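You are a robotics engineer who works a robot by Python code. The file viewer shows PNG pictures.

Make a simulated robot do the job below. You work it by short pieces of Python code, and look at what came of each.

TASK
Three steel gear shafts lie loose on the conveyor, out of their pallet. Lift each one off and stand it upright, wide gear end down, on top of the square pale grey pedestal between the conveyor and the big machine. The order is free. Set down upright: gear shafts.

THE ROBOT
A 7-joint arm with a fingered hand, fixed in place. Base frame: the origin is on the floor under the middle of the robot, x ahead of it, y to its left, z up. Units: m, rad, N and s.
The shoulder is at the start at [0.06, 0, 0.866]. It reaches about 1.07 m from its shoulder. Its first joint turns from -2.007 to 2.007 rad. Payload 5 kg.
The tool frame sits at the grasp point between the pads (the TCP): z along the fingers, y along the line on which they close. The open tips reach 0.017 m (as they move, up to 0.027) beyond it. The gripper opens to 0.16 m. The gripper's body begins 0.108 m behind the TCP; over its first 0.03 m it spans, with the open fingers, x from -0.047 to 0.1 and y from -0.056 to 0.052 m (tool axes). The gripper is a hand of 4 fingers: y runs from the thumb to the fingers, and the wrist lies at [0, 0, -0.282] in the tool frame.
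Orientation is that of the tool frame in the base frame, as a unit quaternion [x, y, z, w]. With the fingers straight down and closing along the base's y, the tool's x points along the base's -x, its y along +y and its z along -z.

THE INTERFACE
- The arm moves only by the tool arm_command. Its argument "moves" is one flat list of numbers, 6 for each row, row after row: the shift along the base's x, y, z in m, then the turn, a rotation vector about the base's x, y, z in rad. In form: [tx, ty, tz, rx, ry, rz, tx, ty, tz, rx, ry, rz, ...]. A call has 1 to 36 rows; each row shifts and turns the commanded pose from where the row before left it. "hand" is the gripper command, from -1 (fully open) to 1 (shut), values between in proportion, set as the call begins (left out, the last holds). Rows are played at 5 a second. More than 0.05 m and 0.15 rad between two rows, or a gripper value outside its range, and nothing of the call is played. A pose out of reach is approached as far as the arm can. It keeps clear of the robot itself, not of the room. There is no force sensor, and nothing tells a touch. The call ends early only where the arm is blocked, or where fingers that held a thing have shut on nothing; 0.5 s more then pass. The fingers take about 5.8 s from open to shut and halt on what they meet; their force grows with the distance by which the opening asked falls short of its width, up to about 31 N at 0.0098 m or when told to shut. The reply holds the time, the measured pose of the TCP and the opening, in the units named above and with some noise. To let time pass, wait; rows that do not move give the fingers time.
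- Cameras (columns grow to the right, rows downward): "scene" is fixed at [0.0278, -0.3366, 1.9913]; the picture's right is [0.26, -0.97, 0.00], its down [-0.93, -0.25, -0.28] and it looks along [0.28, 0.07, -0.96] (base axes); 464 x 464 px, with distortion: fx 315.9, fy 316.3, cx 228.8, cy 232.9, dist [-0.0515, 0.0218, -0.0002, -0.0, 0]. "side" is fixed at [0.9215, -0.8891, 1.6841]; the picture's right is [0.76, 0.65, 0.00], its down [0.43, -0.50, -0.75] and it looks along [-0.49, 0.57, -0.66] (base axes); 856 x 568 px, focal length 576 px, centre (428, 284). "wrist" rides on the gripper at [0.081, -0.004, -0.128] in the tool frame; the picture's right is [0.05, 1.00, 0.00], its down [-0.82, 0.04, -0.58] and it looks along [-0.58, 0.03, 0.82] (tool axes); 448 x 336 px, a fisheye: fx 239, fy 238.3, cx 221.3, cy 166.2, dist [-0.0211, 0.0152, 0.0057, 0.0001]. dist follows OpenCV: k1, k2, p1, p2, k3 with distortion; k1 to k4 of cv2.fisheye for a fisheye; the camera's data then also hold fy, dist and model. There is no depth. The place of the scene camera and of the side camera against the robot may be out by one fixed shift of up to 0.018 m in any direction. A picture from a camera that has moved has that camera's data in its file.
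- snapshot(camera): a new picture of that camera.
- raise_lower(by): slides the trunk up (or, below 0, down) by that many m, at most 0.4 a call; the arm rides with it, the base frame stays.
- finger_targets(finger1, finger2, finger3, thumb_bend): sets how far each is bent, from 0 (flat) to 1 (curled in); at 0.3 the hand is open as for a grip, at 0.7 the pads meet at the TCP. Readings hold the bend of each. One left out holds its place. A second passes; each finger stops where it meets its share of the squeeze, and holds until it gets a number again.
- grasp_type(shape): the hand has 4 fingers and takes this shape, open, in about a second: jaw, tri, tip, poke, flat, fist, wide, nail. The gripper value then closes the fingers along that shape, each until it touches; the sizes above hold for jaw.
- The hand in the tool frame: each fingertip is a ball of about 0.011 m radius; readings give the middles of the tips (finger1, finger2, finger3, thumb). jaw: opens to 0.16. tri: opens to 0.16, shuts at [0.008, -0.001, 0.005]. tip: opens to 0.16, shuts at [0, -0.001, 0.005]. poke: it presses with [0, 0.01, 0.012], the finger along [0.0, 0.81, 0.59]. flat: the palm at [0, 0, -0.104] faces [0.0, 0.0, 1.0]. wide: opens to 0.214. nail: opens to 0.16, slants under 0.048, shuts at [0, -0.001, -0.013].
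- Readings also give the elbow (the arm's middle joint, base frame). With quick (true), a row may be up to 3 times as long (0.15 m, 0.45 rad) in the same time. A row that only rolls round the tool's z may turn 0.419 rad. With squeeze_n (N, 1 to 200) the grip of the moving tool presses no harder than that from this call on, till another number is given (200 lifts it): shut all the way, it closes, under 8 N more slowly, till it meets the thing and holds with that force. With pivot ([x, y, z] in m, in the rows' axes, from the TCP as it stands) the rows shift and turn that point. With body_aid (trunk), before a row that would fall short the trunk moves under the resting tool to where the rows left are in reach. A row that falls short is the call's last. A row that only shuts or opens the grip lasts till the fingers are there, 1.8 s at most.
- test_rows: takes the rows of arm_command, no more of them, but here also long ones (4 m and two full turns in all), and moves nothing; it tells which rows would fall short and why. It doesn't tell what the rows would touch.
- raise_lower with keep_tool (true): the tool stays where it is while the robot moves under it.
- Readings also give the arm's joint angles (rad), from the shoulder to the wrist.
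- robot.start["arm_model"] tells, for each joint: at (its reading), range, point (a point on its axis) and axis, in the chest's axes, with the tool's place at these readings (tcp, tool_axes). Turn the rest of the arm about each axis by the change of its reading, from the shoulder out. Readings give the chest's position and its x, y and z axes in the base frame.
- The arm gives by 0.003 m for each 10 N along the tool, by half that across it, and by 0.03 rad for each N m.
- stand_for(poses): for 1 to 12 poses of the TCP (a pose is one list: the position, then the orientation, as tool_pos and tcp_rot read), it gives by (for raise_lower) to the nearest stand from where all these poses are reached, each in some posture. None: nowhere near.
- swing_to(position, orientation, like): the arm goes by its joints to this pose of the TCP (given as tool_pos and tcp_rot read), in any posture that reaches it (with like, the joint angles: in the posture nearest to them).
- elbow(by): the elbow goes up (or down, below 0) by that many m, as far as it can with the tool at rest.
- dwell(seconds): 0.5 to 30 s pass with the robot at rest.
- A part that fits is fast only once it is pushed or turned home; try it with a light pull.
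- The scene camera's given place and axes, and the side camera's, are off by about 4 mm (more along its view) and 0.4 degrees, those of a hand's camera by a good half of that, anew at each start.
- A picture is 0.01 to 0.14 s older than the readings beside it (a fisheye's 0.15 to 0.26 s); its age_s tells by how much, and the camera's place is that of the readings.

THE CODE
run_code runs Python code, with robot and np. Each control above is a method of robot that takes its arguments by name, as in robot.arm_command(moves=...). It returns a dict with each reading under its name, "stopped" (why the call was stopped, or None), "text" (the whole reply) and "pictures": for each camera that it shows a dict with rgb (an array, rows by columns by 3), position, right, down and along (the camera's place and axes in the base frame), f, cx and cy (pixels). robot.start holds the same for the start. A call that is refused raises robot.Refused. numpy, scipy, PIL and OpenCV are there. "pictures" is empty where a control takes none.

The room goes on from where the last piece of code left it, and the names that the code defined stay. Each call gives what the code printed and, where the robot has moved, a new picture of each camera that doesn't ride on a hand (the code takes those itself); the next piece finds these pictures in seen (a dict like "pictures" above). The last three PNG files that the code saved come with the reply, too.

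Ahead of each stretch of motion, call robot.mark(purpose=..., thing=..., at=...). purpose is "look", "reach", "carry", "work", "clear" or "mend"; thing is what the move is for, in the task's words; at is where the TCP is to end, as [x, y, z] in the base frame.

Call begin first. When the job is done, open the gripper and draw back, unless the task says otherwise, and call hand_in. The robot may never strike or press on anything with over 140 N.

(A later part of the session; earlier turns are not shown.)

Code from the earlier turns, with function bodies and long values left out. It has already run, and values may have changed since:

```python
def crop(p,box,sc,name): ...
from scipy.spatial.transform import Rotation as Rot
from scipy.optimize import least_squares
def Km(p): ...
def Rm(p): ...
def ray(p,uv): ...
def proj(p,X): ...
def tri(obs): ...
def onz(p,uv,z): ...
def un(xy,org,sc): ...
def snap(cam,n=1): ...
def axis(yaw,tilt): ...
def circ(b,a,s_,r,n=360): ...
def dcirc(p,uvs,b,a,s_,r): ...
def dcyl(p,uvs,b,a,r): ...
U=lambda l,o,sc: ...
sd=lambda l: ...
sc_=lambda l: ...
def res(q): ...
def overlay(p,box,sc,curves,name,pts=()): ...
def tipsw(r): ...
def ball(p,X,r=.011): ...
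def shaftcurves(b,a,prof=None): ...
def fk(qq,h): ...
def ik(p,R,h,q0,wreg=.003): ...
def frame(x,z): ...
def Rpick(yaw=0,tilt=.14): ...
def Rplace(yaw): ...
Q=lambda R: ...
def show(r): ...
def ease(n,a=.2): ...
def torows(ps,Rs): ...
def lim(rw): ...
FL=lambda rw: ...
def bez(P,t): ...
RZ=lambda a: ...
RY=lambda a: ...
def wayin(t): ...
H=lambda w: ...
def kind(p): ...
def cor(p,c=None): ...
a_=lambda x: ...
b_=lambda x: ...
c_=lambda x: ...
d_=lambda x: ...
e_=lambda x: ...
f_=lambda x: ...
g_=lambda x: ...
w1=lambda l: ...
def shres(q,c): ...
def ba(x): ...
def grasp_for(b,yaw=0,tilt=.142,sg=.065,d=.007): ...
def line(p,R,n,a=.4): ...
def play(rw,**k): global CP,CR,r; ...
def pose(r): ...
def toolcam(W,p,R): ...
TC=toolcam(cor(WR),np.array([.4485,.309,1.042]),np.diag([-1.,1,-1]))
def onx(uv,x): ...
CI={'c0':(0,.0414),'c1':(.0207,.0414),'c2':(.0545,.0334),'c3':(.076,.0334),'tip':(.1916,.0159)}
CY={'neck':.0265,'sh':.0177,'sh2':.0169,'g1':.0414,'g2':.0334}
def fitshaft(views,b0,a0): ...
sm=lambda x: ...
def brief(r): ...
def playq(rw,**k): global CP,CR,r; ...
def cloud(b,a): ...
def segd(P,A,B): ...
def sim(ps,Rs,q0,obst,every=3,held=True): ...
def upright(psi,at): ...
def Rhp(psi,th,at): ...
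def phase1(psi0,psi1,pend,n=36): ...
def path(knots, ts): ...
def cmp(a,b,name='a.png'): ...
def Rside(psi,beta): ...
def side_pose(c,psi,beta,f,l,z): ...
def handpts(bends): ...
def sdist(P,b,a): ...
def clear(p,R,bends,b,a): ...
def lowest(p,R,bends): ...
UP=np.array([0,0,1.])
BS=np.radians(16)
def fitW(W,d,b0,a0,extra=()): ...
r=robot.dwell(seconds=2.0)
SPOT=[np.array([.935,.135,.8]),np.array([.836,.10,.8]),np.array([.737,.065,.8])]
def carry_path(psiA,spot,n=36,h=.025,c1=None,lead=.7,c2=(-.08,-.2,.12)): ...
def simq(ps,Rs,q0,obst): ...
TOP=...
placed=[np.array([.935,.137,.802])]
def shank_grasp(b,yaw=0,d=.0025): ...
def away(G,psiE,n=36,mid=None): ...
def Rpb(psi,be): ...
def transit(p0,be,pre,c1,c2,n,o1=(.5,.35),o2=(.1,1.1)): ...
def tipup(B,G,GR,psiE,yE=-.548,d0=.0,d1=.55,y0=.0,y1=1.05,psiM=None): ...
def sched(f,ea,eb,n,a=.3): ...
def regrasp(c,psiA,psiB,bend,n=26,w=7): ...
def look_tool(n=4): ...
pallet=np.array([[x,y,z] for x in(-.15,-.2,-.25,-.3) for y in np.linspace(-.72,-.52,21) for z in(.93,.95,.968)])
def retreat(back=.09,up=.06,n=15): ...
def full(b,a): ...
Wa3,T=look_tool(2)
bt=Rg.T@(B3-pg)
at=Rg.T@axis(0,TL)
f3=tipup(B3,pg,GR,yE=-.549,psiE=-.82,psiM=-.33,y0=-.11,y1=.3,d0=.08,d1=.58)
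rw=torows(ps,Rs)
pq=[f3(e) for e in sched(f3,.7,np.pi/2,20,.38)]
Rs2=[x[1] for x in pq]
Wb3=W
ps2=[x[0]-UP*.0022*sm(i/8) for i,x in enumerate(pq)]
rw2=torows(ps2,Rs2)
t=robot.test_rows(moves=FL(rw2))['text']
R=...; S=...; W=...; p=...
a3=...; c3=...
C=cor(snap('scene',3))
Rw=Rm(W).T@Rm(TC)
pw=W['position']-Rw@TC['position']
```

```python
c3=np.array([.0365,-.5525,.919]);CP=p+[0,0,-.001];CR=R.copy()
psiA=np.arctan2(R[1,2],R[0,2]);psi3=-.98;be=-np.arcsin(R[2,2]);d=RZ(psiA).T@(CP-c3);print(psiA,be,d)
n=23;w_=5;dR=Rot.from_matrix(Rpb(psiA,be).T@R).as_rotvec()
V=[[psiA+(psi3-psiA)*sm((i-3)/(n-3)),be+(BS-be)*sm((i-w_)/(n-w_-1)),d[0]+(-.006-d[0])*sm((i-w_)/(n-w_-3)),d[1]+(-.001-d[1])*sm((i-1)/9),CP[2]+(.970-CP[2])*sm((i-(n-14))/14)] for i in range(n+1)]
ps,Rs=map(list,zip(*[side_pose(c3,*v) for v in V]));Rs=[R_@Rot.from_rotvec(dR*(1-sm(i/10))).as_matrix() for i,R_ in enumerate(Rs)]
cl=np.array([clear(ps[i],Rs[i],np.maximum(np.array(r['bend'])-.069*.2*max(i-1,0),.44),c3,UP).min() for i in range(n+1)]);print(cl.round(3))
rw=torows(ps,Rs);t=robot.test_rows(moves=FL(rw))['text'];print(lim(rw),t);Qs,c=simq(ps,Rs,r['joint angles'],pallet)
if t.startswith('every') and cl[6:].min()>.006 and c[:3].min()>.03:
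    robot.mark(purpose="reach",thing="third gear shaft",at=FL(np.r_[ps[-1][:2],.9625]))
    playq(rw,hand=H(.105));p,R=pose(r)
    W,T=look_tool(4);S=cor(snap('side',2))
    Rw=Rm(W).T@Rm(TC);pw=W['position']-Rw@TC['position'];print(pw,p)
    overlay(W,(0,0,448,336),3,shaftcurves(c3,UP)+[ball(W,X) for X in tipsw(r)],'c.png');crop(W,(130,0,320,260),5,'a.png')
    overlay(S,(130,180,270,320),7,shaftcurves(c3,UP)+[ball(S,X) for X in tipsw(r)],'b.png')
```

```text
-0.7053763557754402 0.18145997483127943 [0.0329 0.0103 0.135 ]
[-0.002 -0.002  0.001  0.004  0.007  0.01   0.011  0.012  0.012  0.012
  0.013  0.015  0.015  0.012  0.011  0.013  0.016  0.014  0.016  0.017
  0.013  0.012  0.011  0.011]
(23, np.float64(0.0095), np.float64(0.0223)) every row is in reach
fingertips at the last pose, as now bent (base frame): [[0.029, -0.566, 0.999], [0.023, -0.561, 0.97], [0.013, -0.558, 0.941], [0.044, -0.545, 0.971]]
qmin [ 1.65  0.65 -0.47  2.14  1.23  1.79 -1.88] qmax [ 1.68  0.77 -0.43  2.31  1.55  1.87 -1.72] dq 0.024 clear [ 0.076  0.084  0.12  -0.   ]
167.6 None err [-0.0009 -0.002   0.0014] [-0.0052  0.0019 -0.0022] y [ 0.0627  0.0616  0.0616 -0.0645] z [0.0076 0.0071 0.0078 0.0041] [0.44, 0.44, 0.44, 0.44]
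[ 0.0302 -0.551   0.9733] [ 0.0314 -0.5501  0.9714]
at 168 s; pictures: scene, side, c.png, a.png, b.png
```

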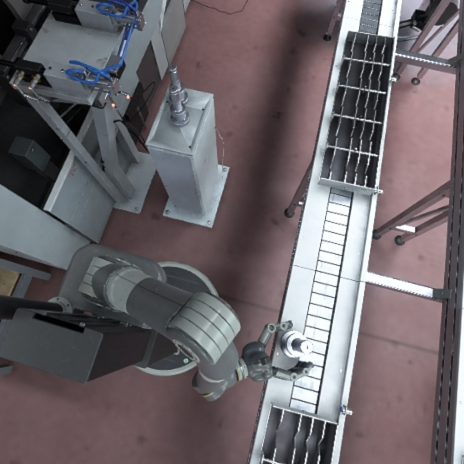

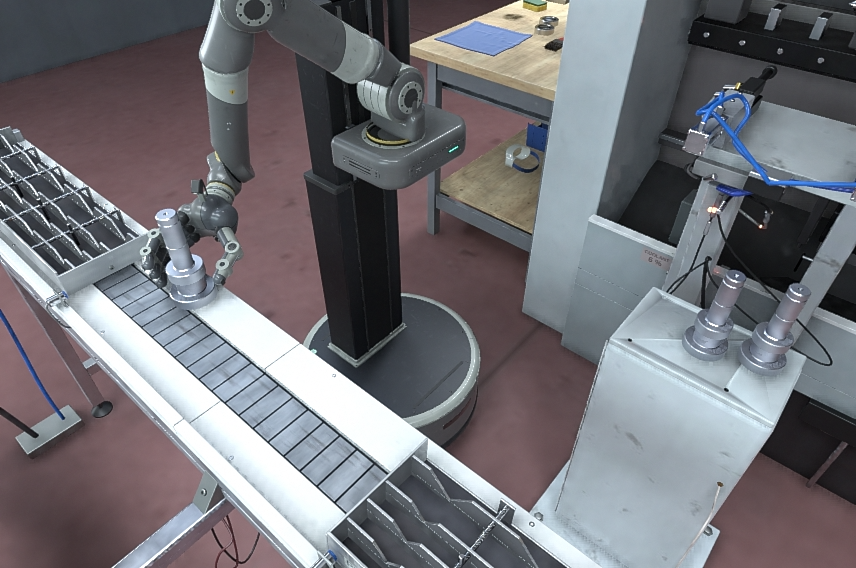

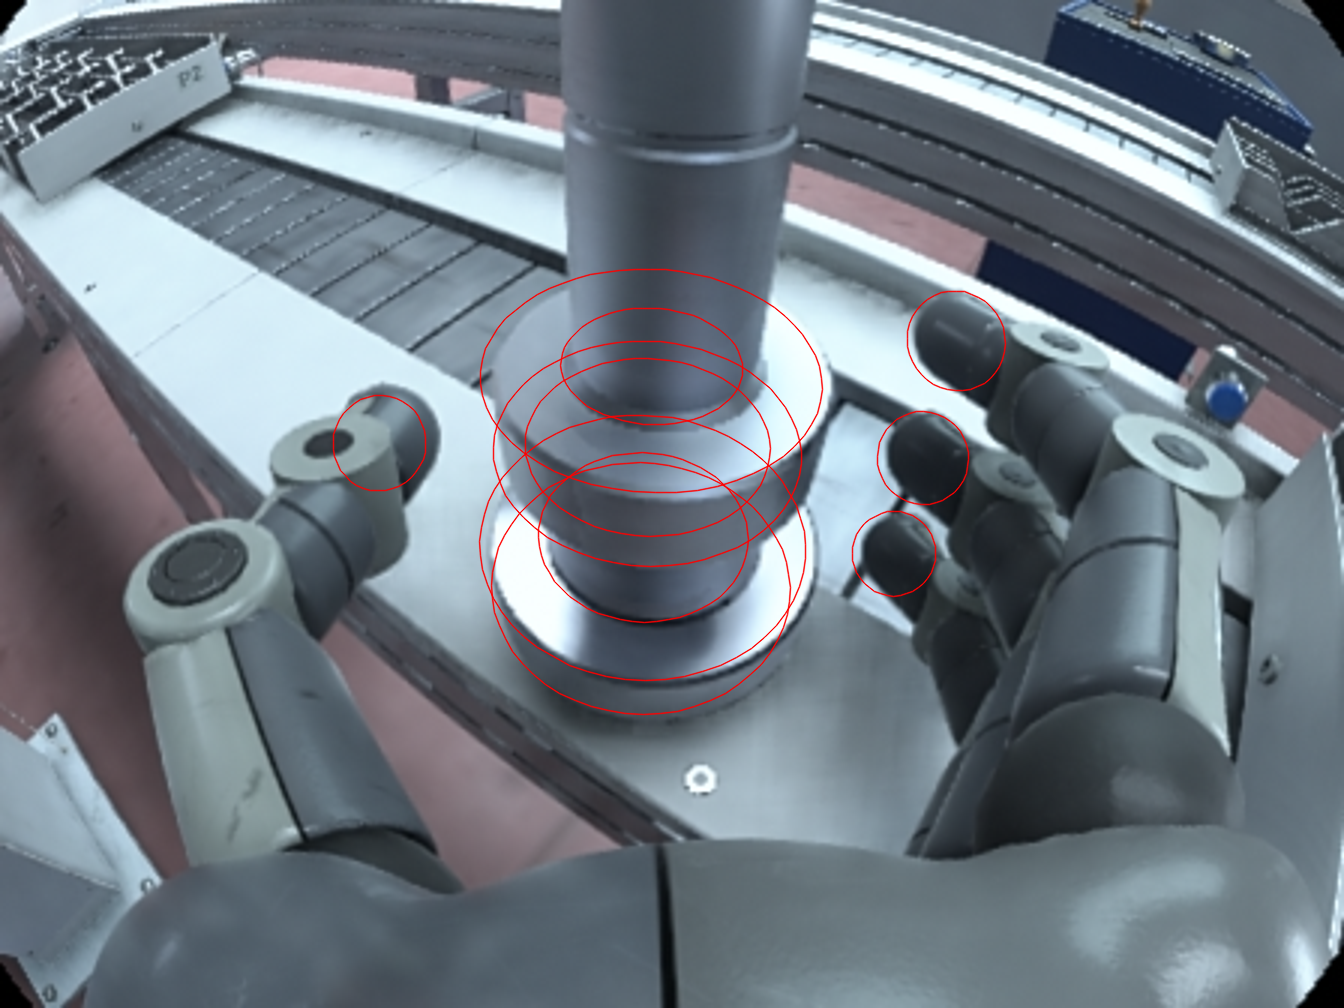

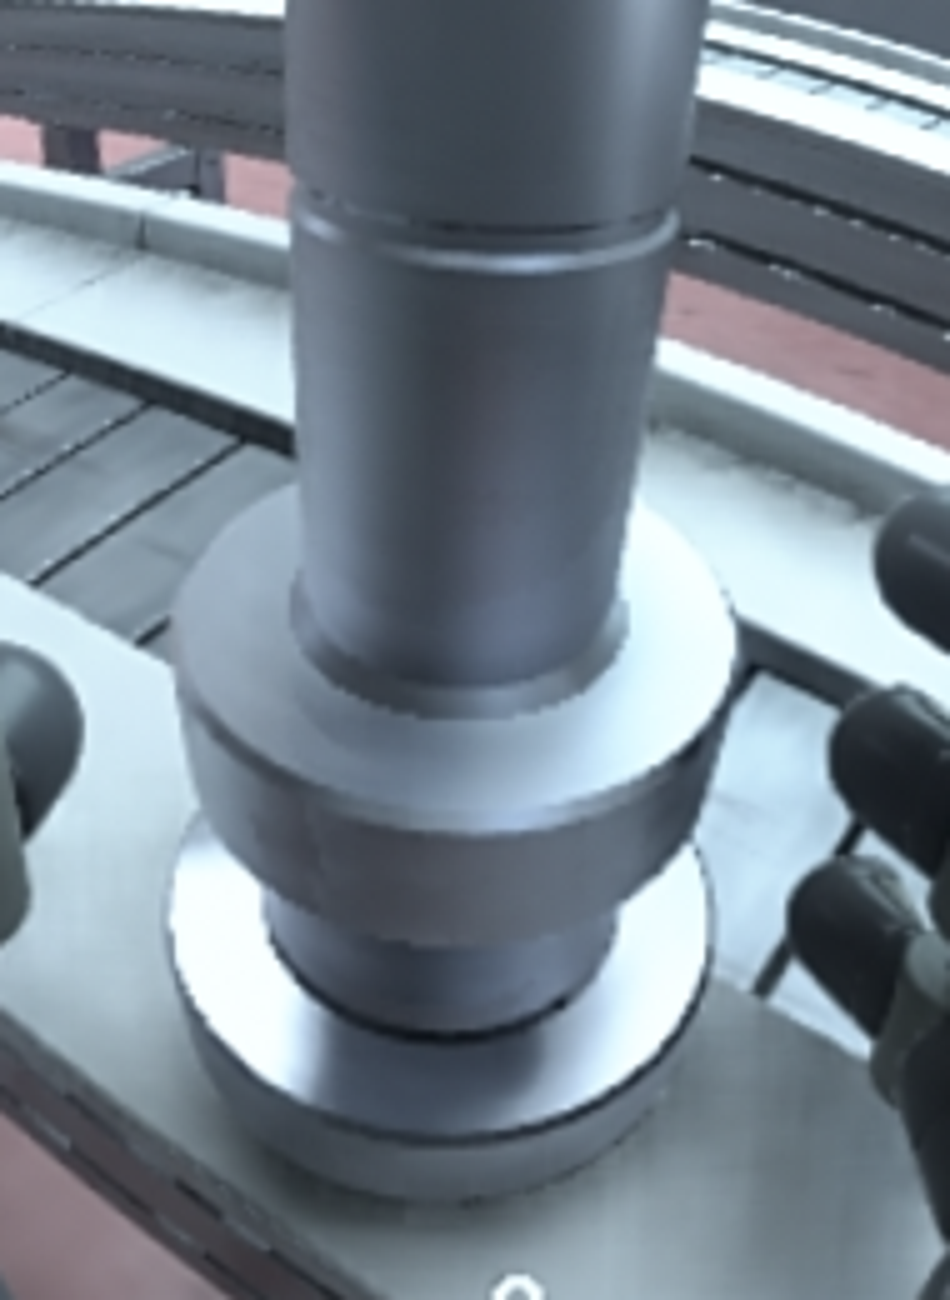

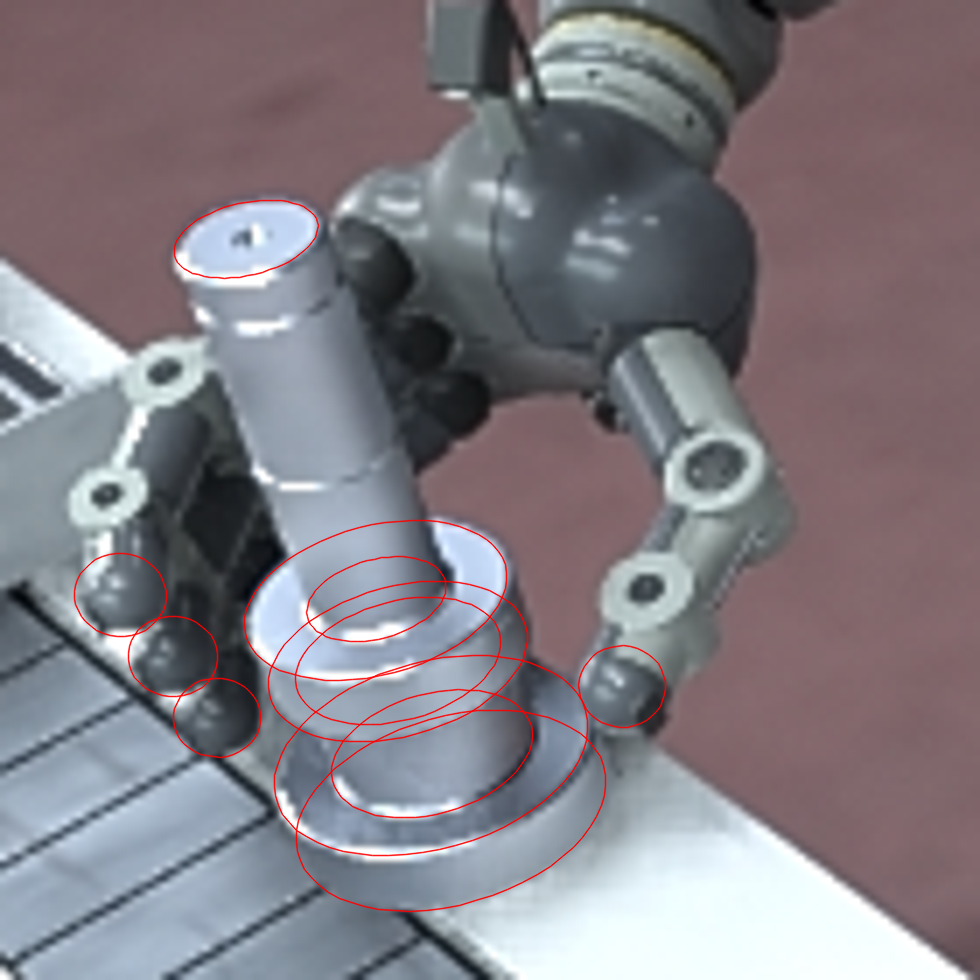

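```python
CI['gr']=(.128,.0165)
aT=Rside(0,BS).T@UP
def fitT(d,org=(130,0),sc=5):
    def rs(x):
        o=[]
        for k,l in d.items(): o+=dcirc(TC,U(l,org,sc),x,aT,*CI[k]) if k in CI else dcyl(TC,U(l,org,sc),x,aT,CY[k])
        return np.array(o)
    f=least_squares(rs,np.array([-.044,-.001,.018]),x_scale=.002);print(f.x,f.fun.std());return -Rside(0,BS)@f.x
good=fitT({'c3':[(166,590),(200,490),(290,425),(660,455),(730,515),(754,590),(460,766),(300,732),(620,733)],'c1':[(165,880),(250,1035),(440,1100),(620,1058),(722,885)],'gr':[(520,135),(400,127),(620,132)],'sh':[(292,160),(298,400),(676,200),(643,400)]})
now=fitT({'c3':[(171,650),(205,555),(290,487),(650,508),(715,572),(739,650),(460,833),(300,800),(620,793)],'c1':[(168,925),(250,1075),(440,1141),(615,1090),(714,925)],'gr':[(520,230),(400,219),(620,222)],'sh':[(293,250),(297,450),(668,270),(640,450)]})
print('TCP forward, left, up from the base: good',good,'now',now)
```

```text
[-0.042  -0.0017  0.0171] 0.7263443279542084
[-0.0498 -0.0018  0.0174] 0.9273841418914204
TCP forward, left, up from the base: good [-0.0048 -0.0017  0.0451] now [-0.003  -0.0018  0.0527]
at 168 s; pictures: none, as the robot has not moved
```

```python
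dd=RZ(psi3)@np.array([-.002,0,-.0074])
playq(np.outer([.2,.3,.3,.2],np.r_[dd,0,0,0]),hand=H(.092))
W,T=look_tool(3);crop(W,(130,0,320,260),5,'a.png')
```

```text
168.9 None err [-0.0028 -0.0009  0.0015] [-0.0045 -0.0003 -0.0006] y [ 0.0563  0.0565  0.0556 -0.058 ] z [0.006  0.0072 0.0052 0.0032] [0.47, 0.47, 0.47, 0.47]
at 169 s; pictures: scene, side, a.png
```

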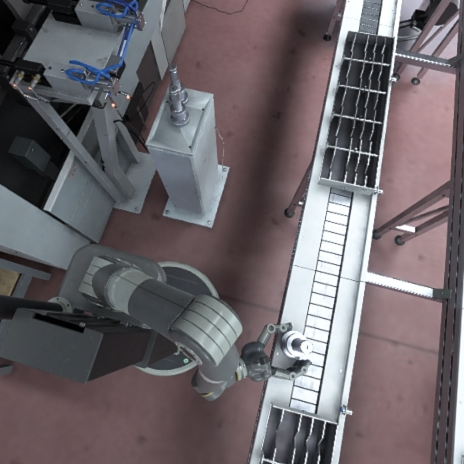

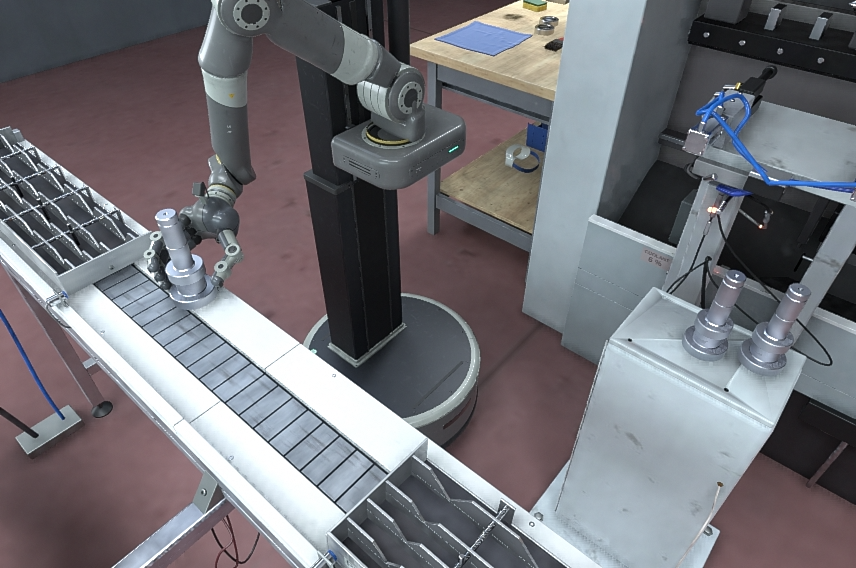

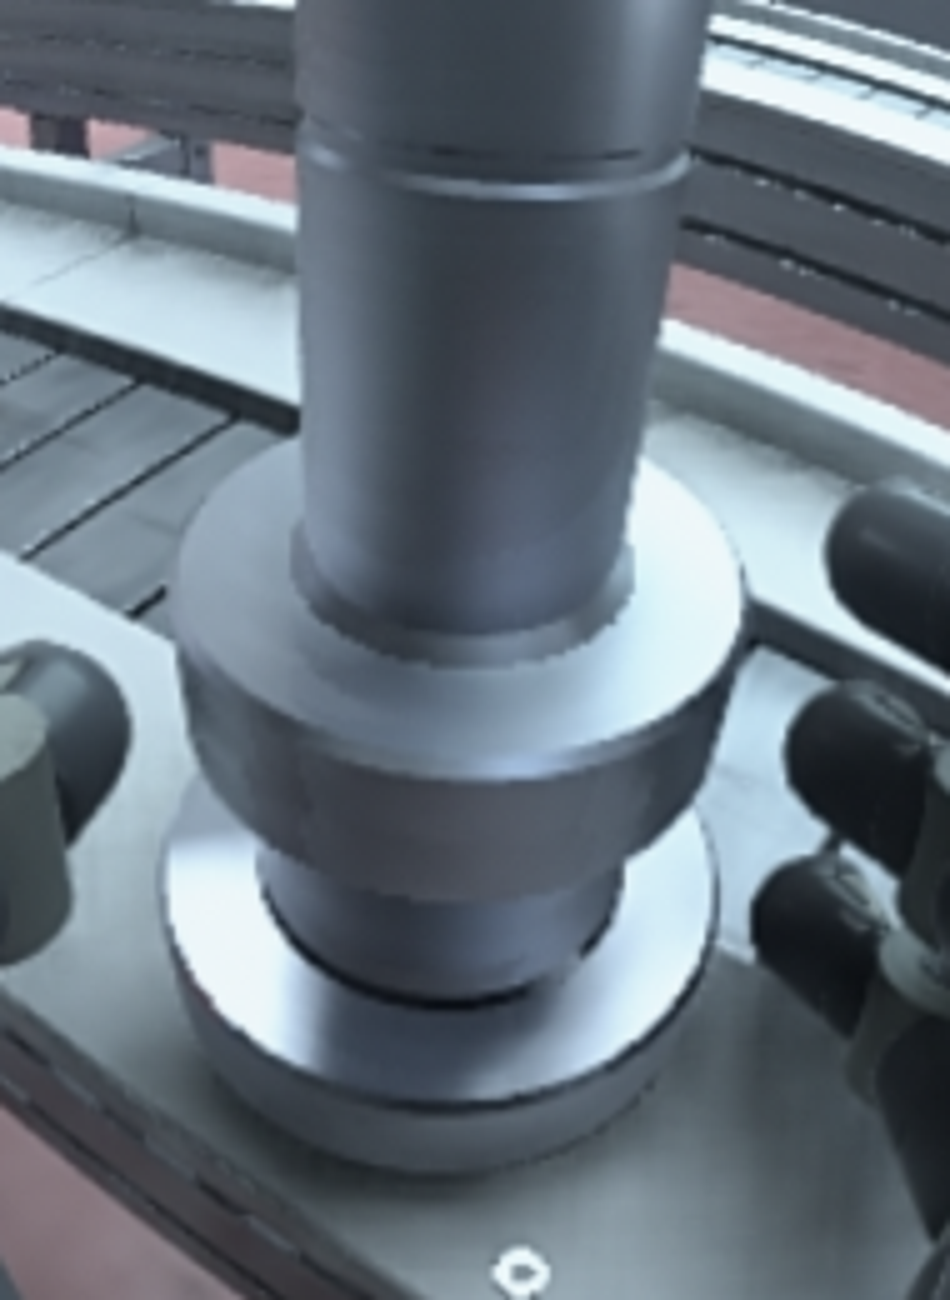

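```python
CP=CP+[-.0018,-.0014,.0015]
playq(np.zeros((2,6)),hand=1)
ref=snap('wrist')['rgb']
y=np.array(r['fingertips'])[:,1]
if r['stopped'] is None and .063<y[1]-y[3]<.074:
    robot.mark(purpose="carry",thing="third gear shaft",at=FL(SPOT[2]+[0,0,.046]))
    playq([[0,0,z,0,0,0] for z in(.001,.0015,.002,.002,.002,.0025,.003,.003,.002,.001)])
W,T=look_tool(2);cmp(ref,W['rgb'])
bt=np.array([-0.0431,-0.004,0.0213]);at=np.array([0.9513,0.0381,-0.3059]);at/=np.linalg.norm(at)
p,R=pose(r);S=cor(snap('side',2))
overlay(S,(120,180,260,320),7,shaftcurves(p+R@bt,R@at),'b.png')
```

```text
171.7 None err [ 0.0002  0.0006 -0.0002] [-0.0073  0.0048 -0.0049] y [ 0.04    0.0333  0.048  -0.0372] z [0.0059 0.0058 0.0063 0.0046] [0.56, 0.59, 0.52, 0.57]
174.9 None err [0.0005 0.0015 0.0009] [ 0.0046  0.0048 -0.0021] y [ 0.04    0.0333  0.0462 -0.0372] z [0.0059 0.0058 0.0058 0.0046] [0.56, 0.59, 0.52, 0.57]
at 175 s; pictures: scene, side, a.png, b.png
```

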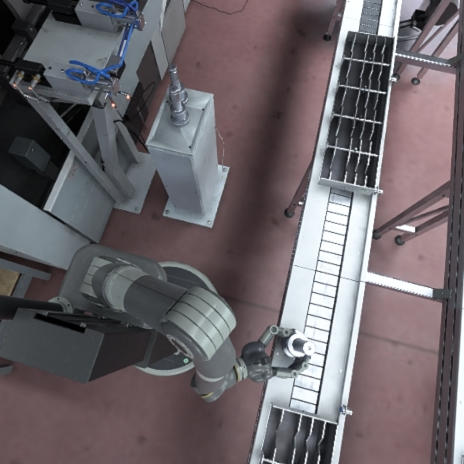

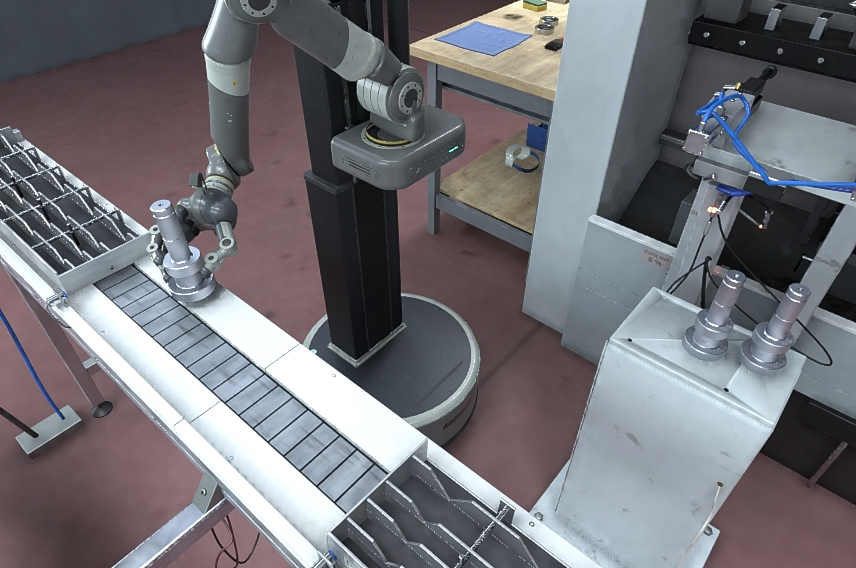

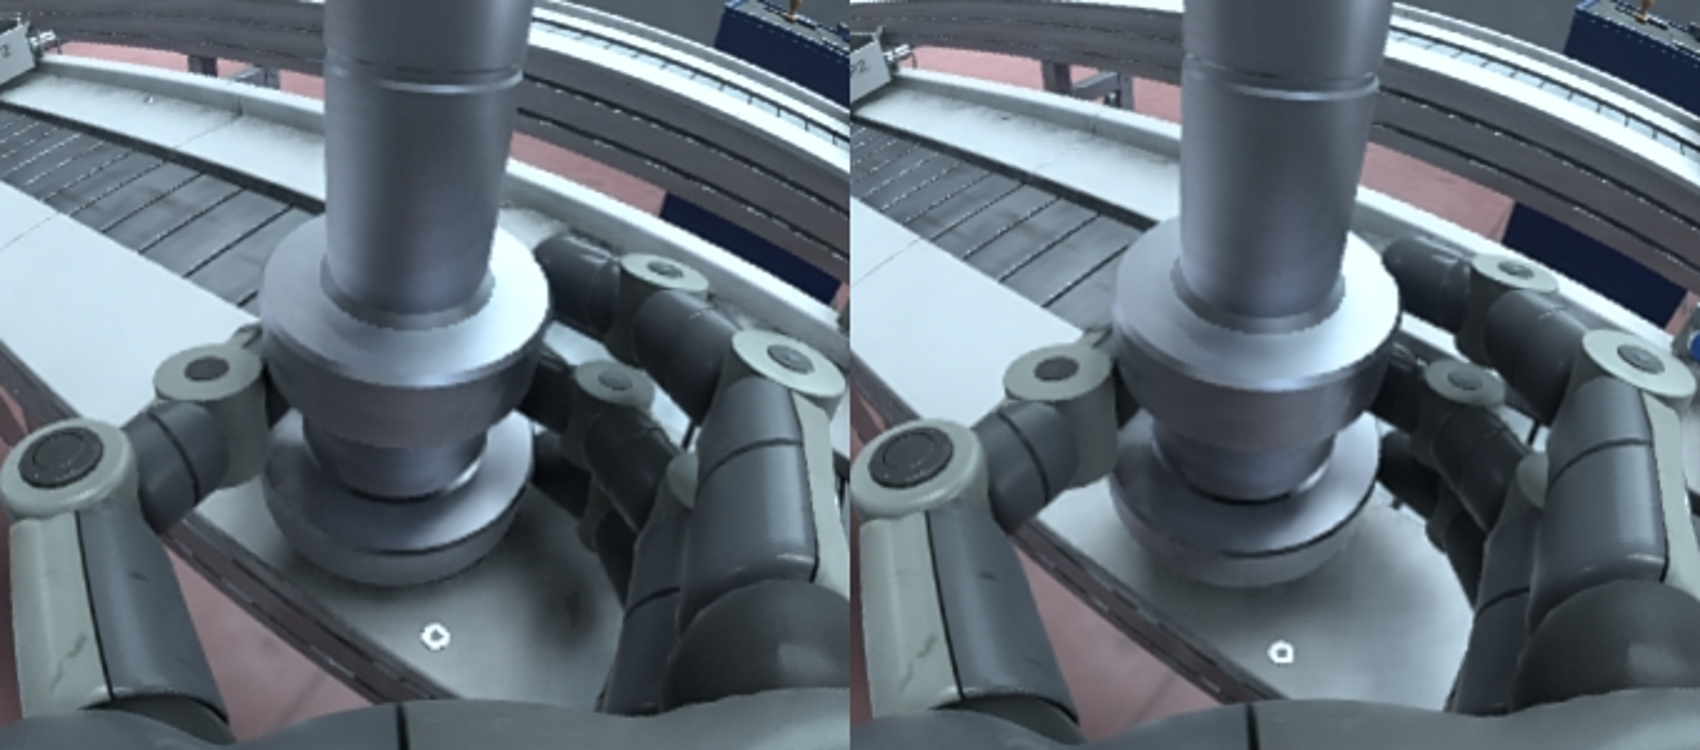

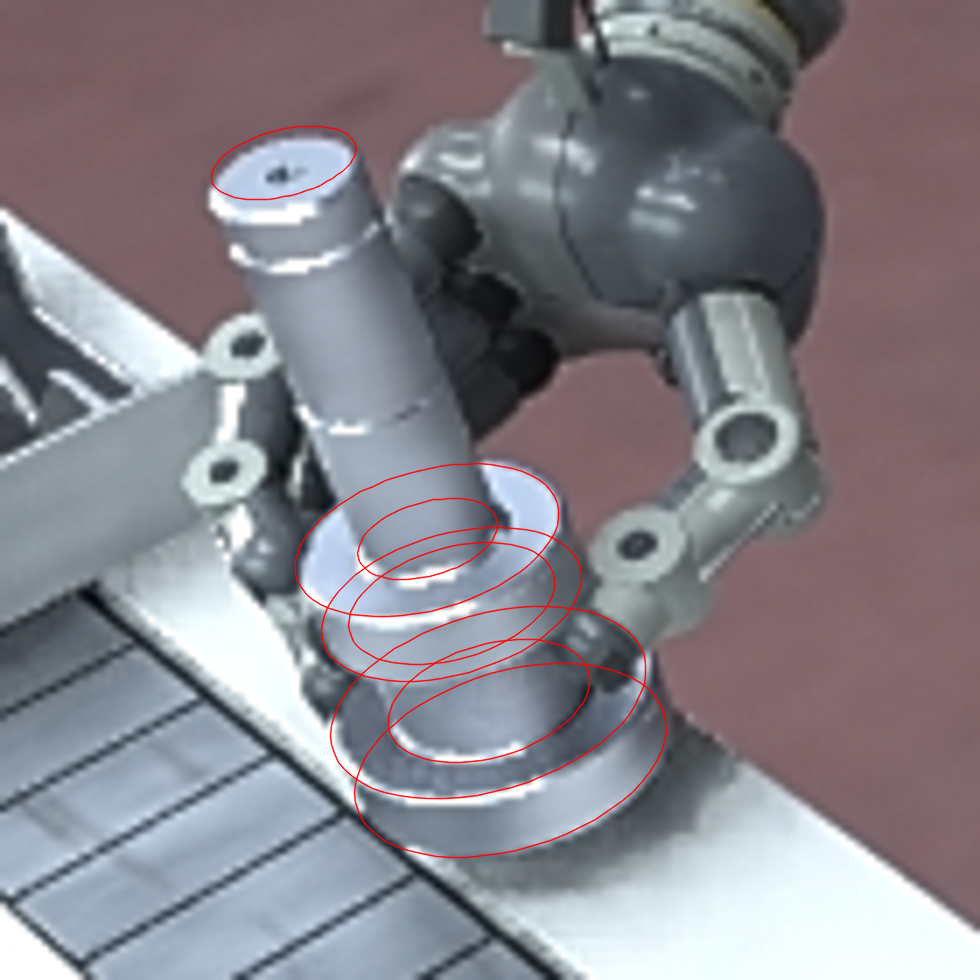

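```python
bt=np.array([-0.0432,-0.003,0.0195]);at=np.array([0.957,0.026,-0.288]);at/=np.linalg.norm(at)
W0=W;y0=np.array(r['fingertips'])[:,1]
Rn=upright(-.55,at);pe=np.array([.391,-.543,CP[2]+.004])
rwA=line(pe,Rn,22,.5);tA=robot.test_rows(moves=FL(rwA))['text'];print(lim(rwA),tA)
psA=[CP]+list(CP+np.cumsum(rwA[:,:3],0));RsA=[CR]+[Rot.from_rotvec(v).as_matrix()@CR for v in np.cumsum(rwA[:,3:],0)]
Qs,c=simq(psA,RsA,r['joint angles'],pallet)
def groove(W):
    g=W['rgb'][20:70,222:240].astype(float).mean((1,2));g=g-np.convolve(np.pad(g,4,'edge'),np.ones(9)/9,'valid');return 20+g.argmax()
if tA.startswith('every') and c[:3].min()>.03 and Qs[:,3].max()<2.5:
    playq(rwA);W,T=look_tool(1);print(groove(W0),groove(W))
    if r['stopped'] is None and abs(groove(W0)-groove(W))<=2 and np.abs(np.array(r['fingertips'])[:,1]-y0).max()<.002:
        ps,Rs=carry_path(-.55,SPOT[2],n=34,h=.018,c1=[.12,.16,.04],lead=.5,c2=(-.05,-.15,.10));rw=torows(ps,Rs);t=robot.test_rows(moves=FL(rw))['text'];print(lim(rw),t)
        Qs,c=simq(ps,Rs,r['joint angles'],np.vstack([cloud(b,UP) for b in placed]+[TOP]))
        gap=min(sdist(cloud(p_+R_@bt,R_@at),placed[1],UP).min() for p_,R_ in zip(ps,Rs));hc=min(clear(p_,R_,r['bend'],placed[1],UP).min() for p_,R_ in zip(ps,Rs));print(gap,hc)
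        if t.startswith('every') and Qs[:,4].max()<2.8 and Qs[:,3].max()<2.5 and c[:3].min()>.02 and gap>.015 and hc>.02:
            playq(rw);print(r['joint angles']);W,T=look_tool(2)
cmp(W0['rgb'],W['rgb'])
p,R=pose(r);S=cor(snap('side',2));print(p+R@bt)
overlay(S,(560,210,840,430),4,shaftcurves(p+R@bt,R@at)+[TOP,circ(np.r_[(p+R@bt)[:2],.8],UP,0,.0414,60)],'b.png')
```

```text
(22, np.float64(0.0257), np.float64(0.0312)) every row is in reach
fingertips at the last pose, as now bent (base frame): [[0.384, -0.583, 1.016], [0.379, -0.574, 0.988], [0.364, -0.582, 0.959], [0.414, -0.512, 0.986]]
qmin [ 1.12  0.68 -0.47  2.2   1.54  1.42 -1.85] qmax [ 1.64  0.73 -0.22  2.36  1.92  1.79 -1.7 ] dq 0.039 clear [ 0.077  0.098  0.15  -0.   ]
180.4 None err [-0.001  -0.0013  0.0005] [ 0.0018  0.0007 -0.0031] y [ 0.04    0.0333  0.0462 -0.0372] z [0.0059 0.0058 0.0058 0.0046] [0.56, 0.59, 0.52, 0.57]
37 37
(34, np.float64(0.0331), np.float64(0.0452)) every row is in reach
fingertips at the last pose, as now bent (base frame): [[0.758, 0.028, 0.895], [0.749, 0.03, 0.866], [0.746, 0.013, 0.838], [0.721, 0.096, 0.865]]
qmin [ 0.33  0.62 -0.22  2.05  1.8   1.31 -2.12] qmax [ 1.12  1.04  0.25  2.36  2.27  1.43 -1.7 ] dq 0.043 clear [ 0.036  0.112  0.177 -0.   ]
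0.023661287063853585 0.06291205146034945
188.3 None err [0.0004 0.002  0.0012] [-0.0006 -0.0018 -0.0015] y [ 0.04    0.0333  0.0462 -0.0372] z [0.0059 0.0058 0.0058 0.0046] [0.56, 0.59, 0.52, 0.57]
[0.326, 1.035, 0.25, 2.056, 2.271, 1.318, -2.133]
[0.7365 0.064  0.8212]
at 188 s; pictures: scene, side, a.png, b.png
```

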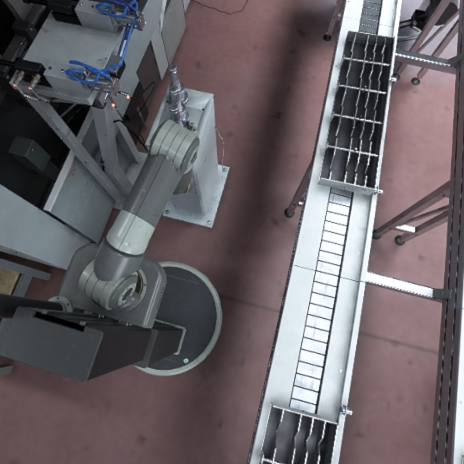

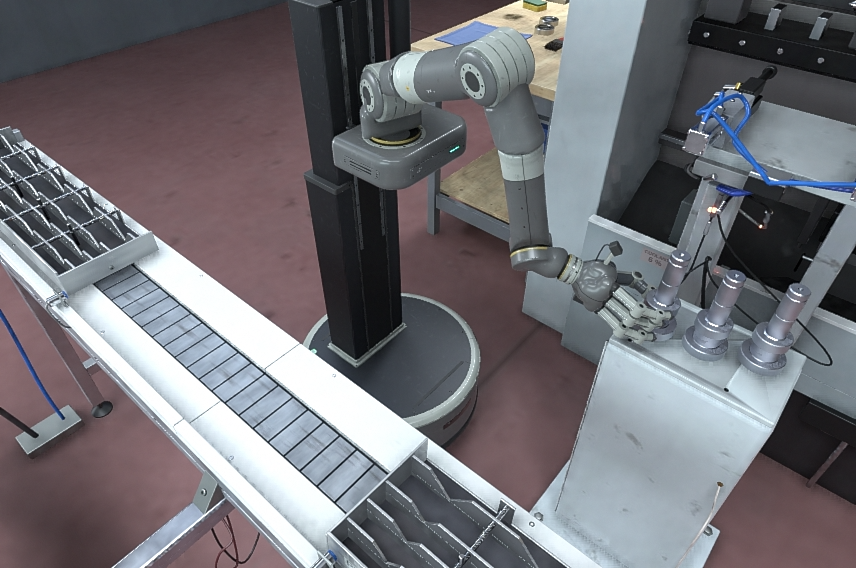

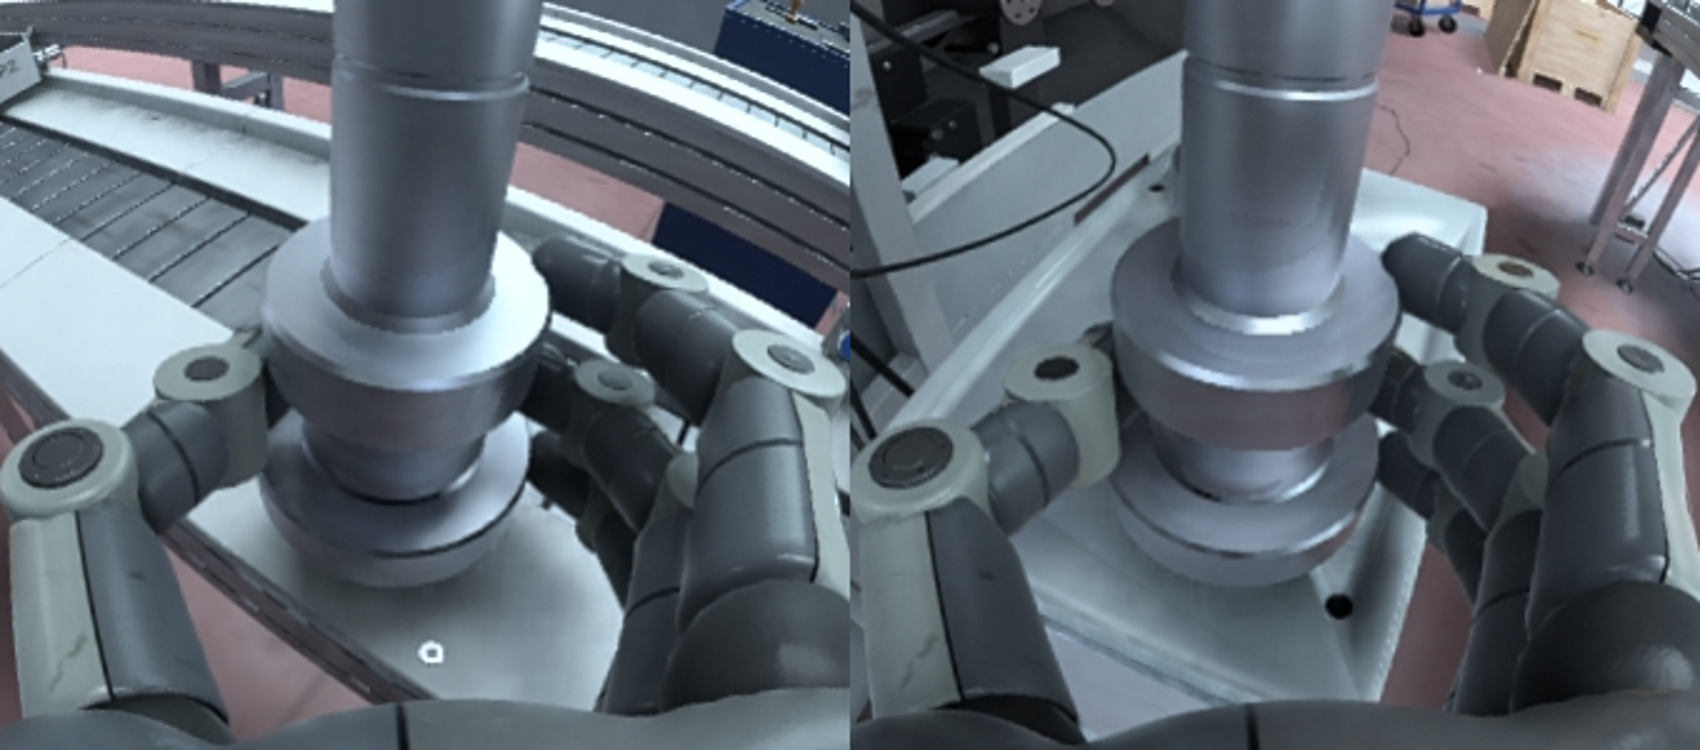

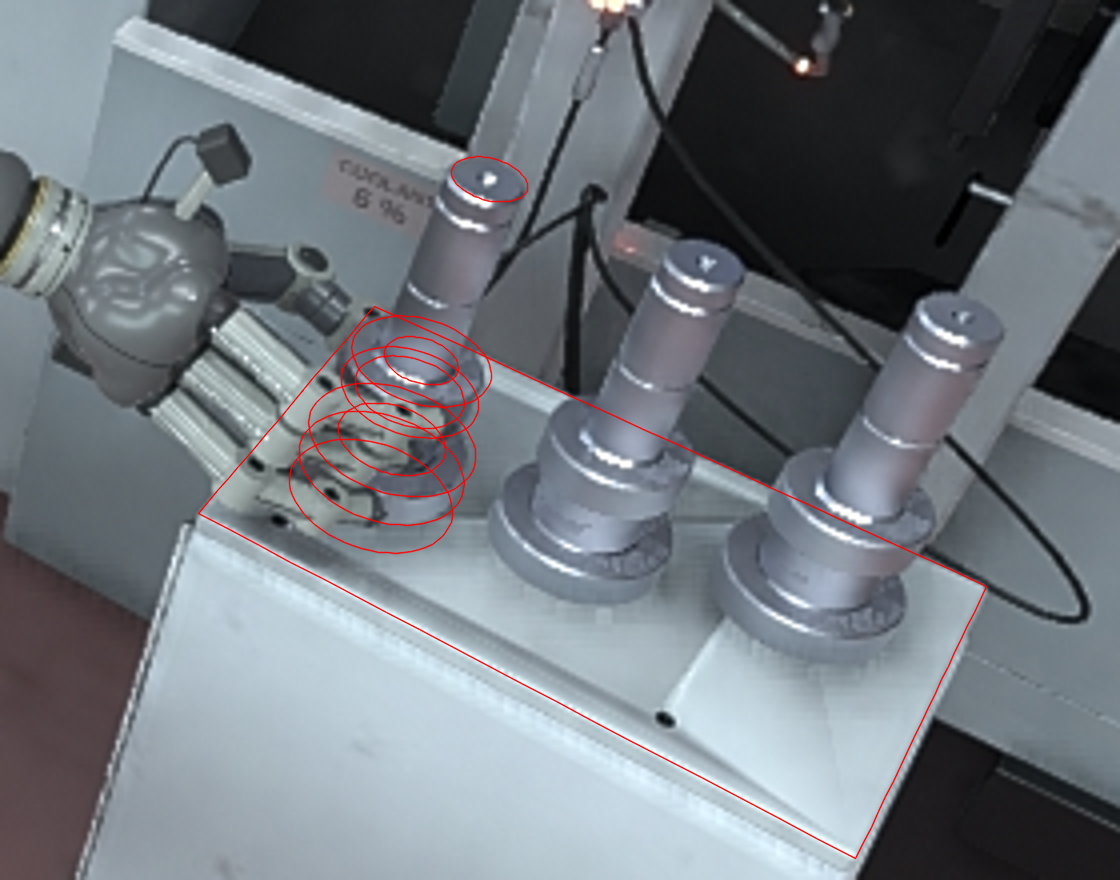

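```python
wts=np.array([2,4,4,4,3,2.5,2,2,2,1.]);wts/=wts.sum()
playq(np.outer(wts,[.001,0,-.0262,0,0,0]))
if r['tool_pos'][2]-CP[2]<.003: playq([[0,0,-.0015,0,0,0]]*2)
p,R=pose(r);print('base',p+R@bt);placed.append(np.r_[(p+R@bt)[:2],.8])
if r['stopped'] is None and r['tool_pos'][2]-CP[2]>=.003:
    pa,Ra,be=retreat(back=.14,up=.07,n=18)
    pa=[p_+np.array([0,-.05,0])*sm((i-10)/8) for i,p_ in enumerate(pa)]
    ra=torows(pa,Ra);t=robot.test_rows(moves=FL(ra))['text'];print(lim(ra),t)
    cl=np.array([clear(pa[i],Ra[i],np.maximum(np.array(r['bend'])-.069*.2*max(i-1,0),.3),placed[2],UP).min() for i in range(len(pa))]);print(cl.round(3))
    Qs,c=simq(pa,Ra,r['joint angles'],TOP)
    if t.startswith('every') and cl[5:].min()>.004:
        robot.mark(purpose="clear",thing="third gear shaft",at=FL(pa[-1]))
        playq(ra,hand=-1);show(r)
W,T=look_tool(2);S=cor(snap('side',3));C=cor(snap('scene',3))
crop(W,(0,0,448,336),3,'a.png');crop(S,(560,210,840,430),4,'b.png');crop(C,(120,50,240,180),8,'c.png')
```

```text
190.5 None err [-0.0006  0.0006  0.0056] [ 0.0028 -0.0113 -0.0002] y [ 0.04    0.0333  0.0462 -0.0372] z [0.0059 0.0058 0.0058 0.0046] [0.56, 0.59, 0.52, 0.57]
base [0.7369 0.0627 0.7994]
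(18, np.float64(0.0232), np.float64(0.0037)) every row is in reach
fingertips at the last pose, as now bent (base frame): [[0.629, -0.072, 0.942], [0.619, -0.069, 0.913], [0.615, -0.085, 0.884], [0.592, -0.004, 0.914]]
[-0.004 -0.004 -0.001  0.002  0.005  0.006  0.007  0.009  0.011  0.016
  0.025  0.039  0.051  0.066  0.082  0.098  0.112  0.121  0.125]
qmin [ 0.33  0.85  0.14  2.01  1.9   1.33 -2.19] qmax [ 0.59  1.1   0.25  2.39  2.25  1.5  -2.15] dq 0.053 clear [ 0.012  0.094  0.162 -0.   ]
196.7 None err [ 0.0017  0.0009 -0.0007] [ 0.0048 -0.0043 -0.0012] y [ 0.0904  0.0906  0.0898 -0.0932] z [0.0067 0.0057 0.0058 0.0041] [0.3, 0.3, 0.3, 0.3]
{'stopped': None, 'time': 196.7, 'tool_pos': [0.6025, -0.0403, 0.9141], 'tcp_rot': [0.788, 0.142, 0.589, -0.108], 'grip_width': 0.1596, 'bend': [0.3, 0.3, 0.3, 0.3], 'fingertips': [[0.0302, 0.0904, 0.0067], [-0.0005, 0.0906, 0.0057], [-0.0302, 0.0898, 0.0058], [-0.0003, -0.0932, 0.0041]], 'joint angles': [0.588, 0.866, 0.141, 2.382, 1.894, 1.513, -2.162], 'elbow': [0.3268, -0.1754, 1.3867], "joints allow a turn about the tool's z of": [6.283, -0.873], 'trunk travel left (down, up)': [-0.775, 0.215], 'chest position': [-0.001, -0.0002, 1.1664]}
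at 197 s; pictures: scene, side, a.png, b.png, c.png
```

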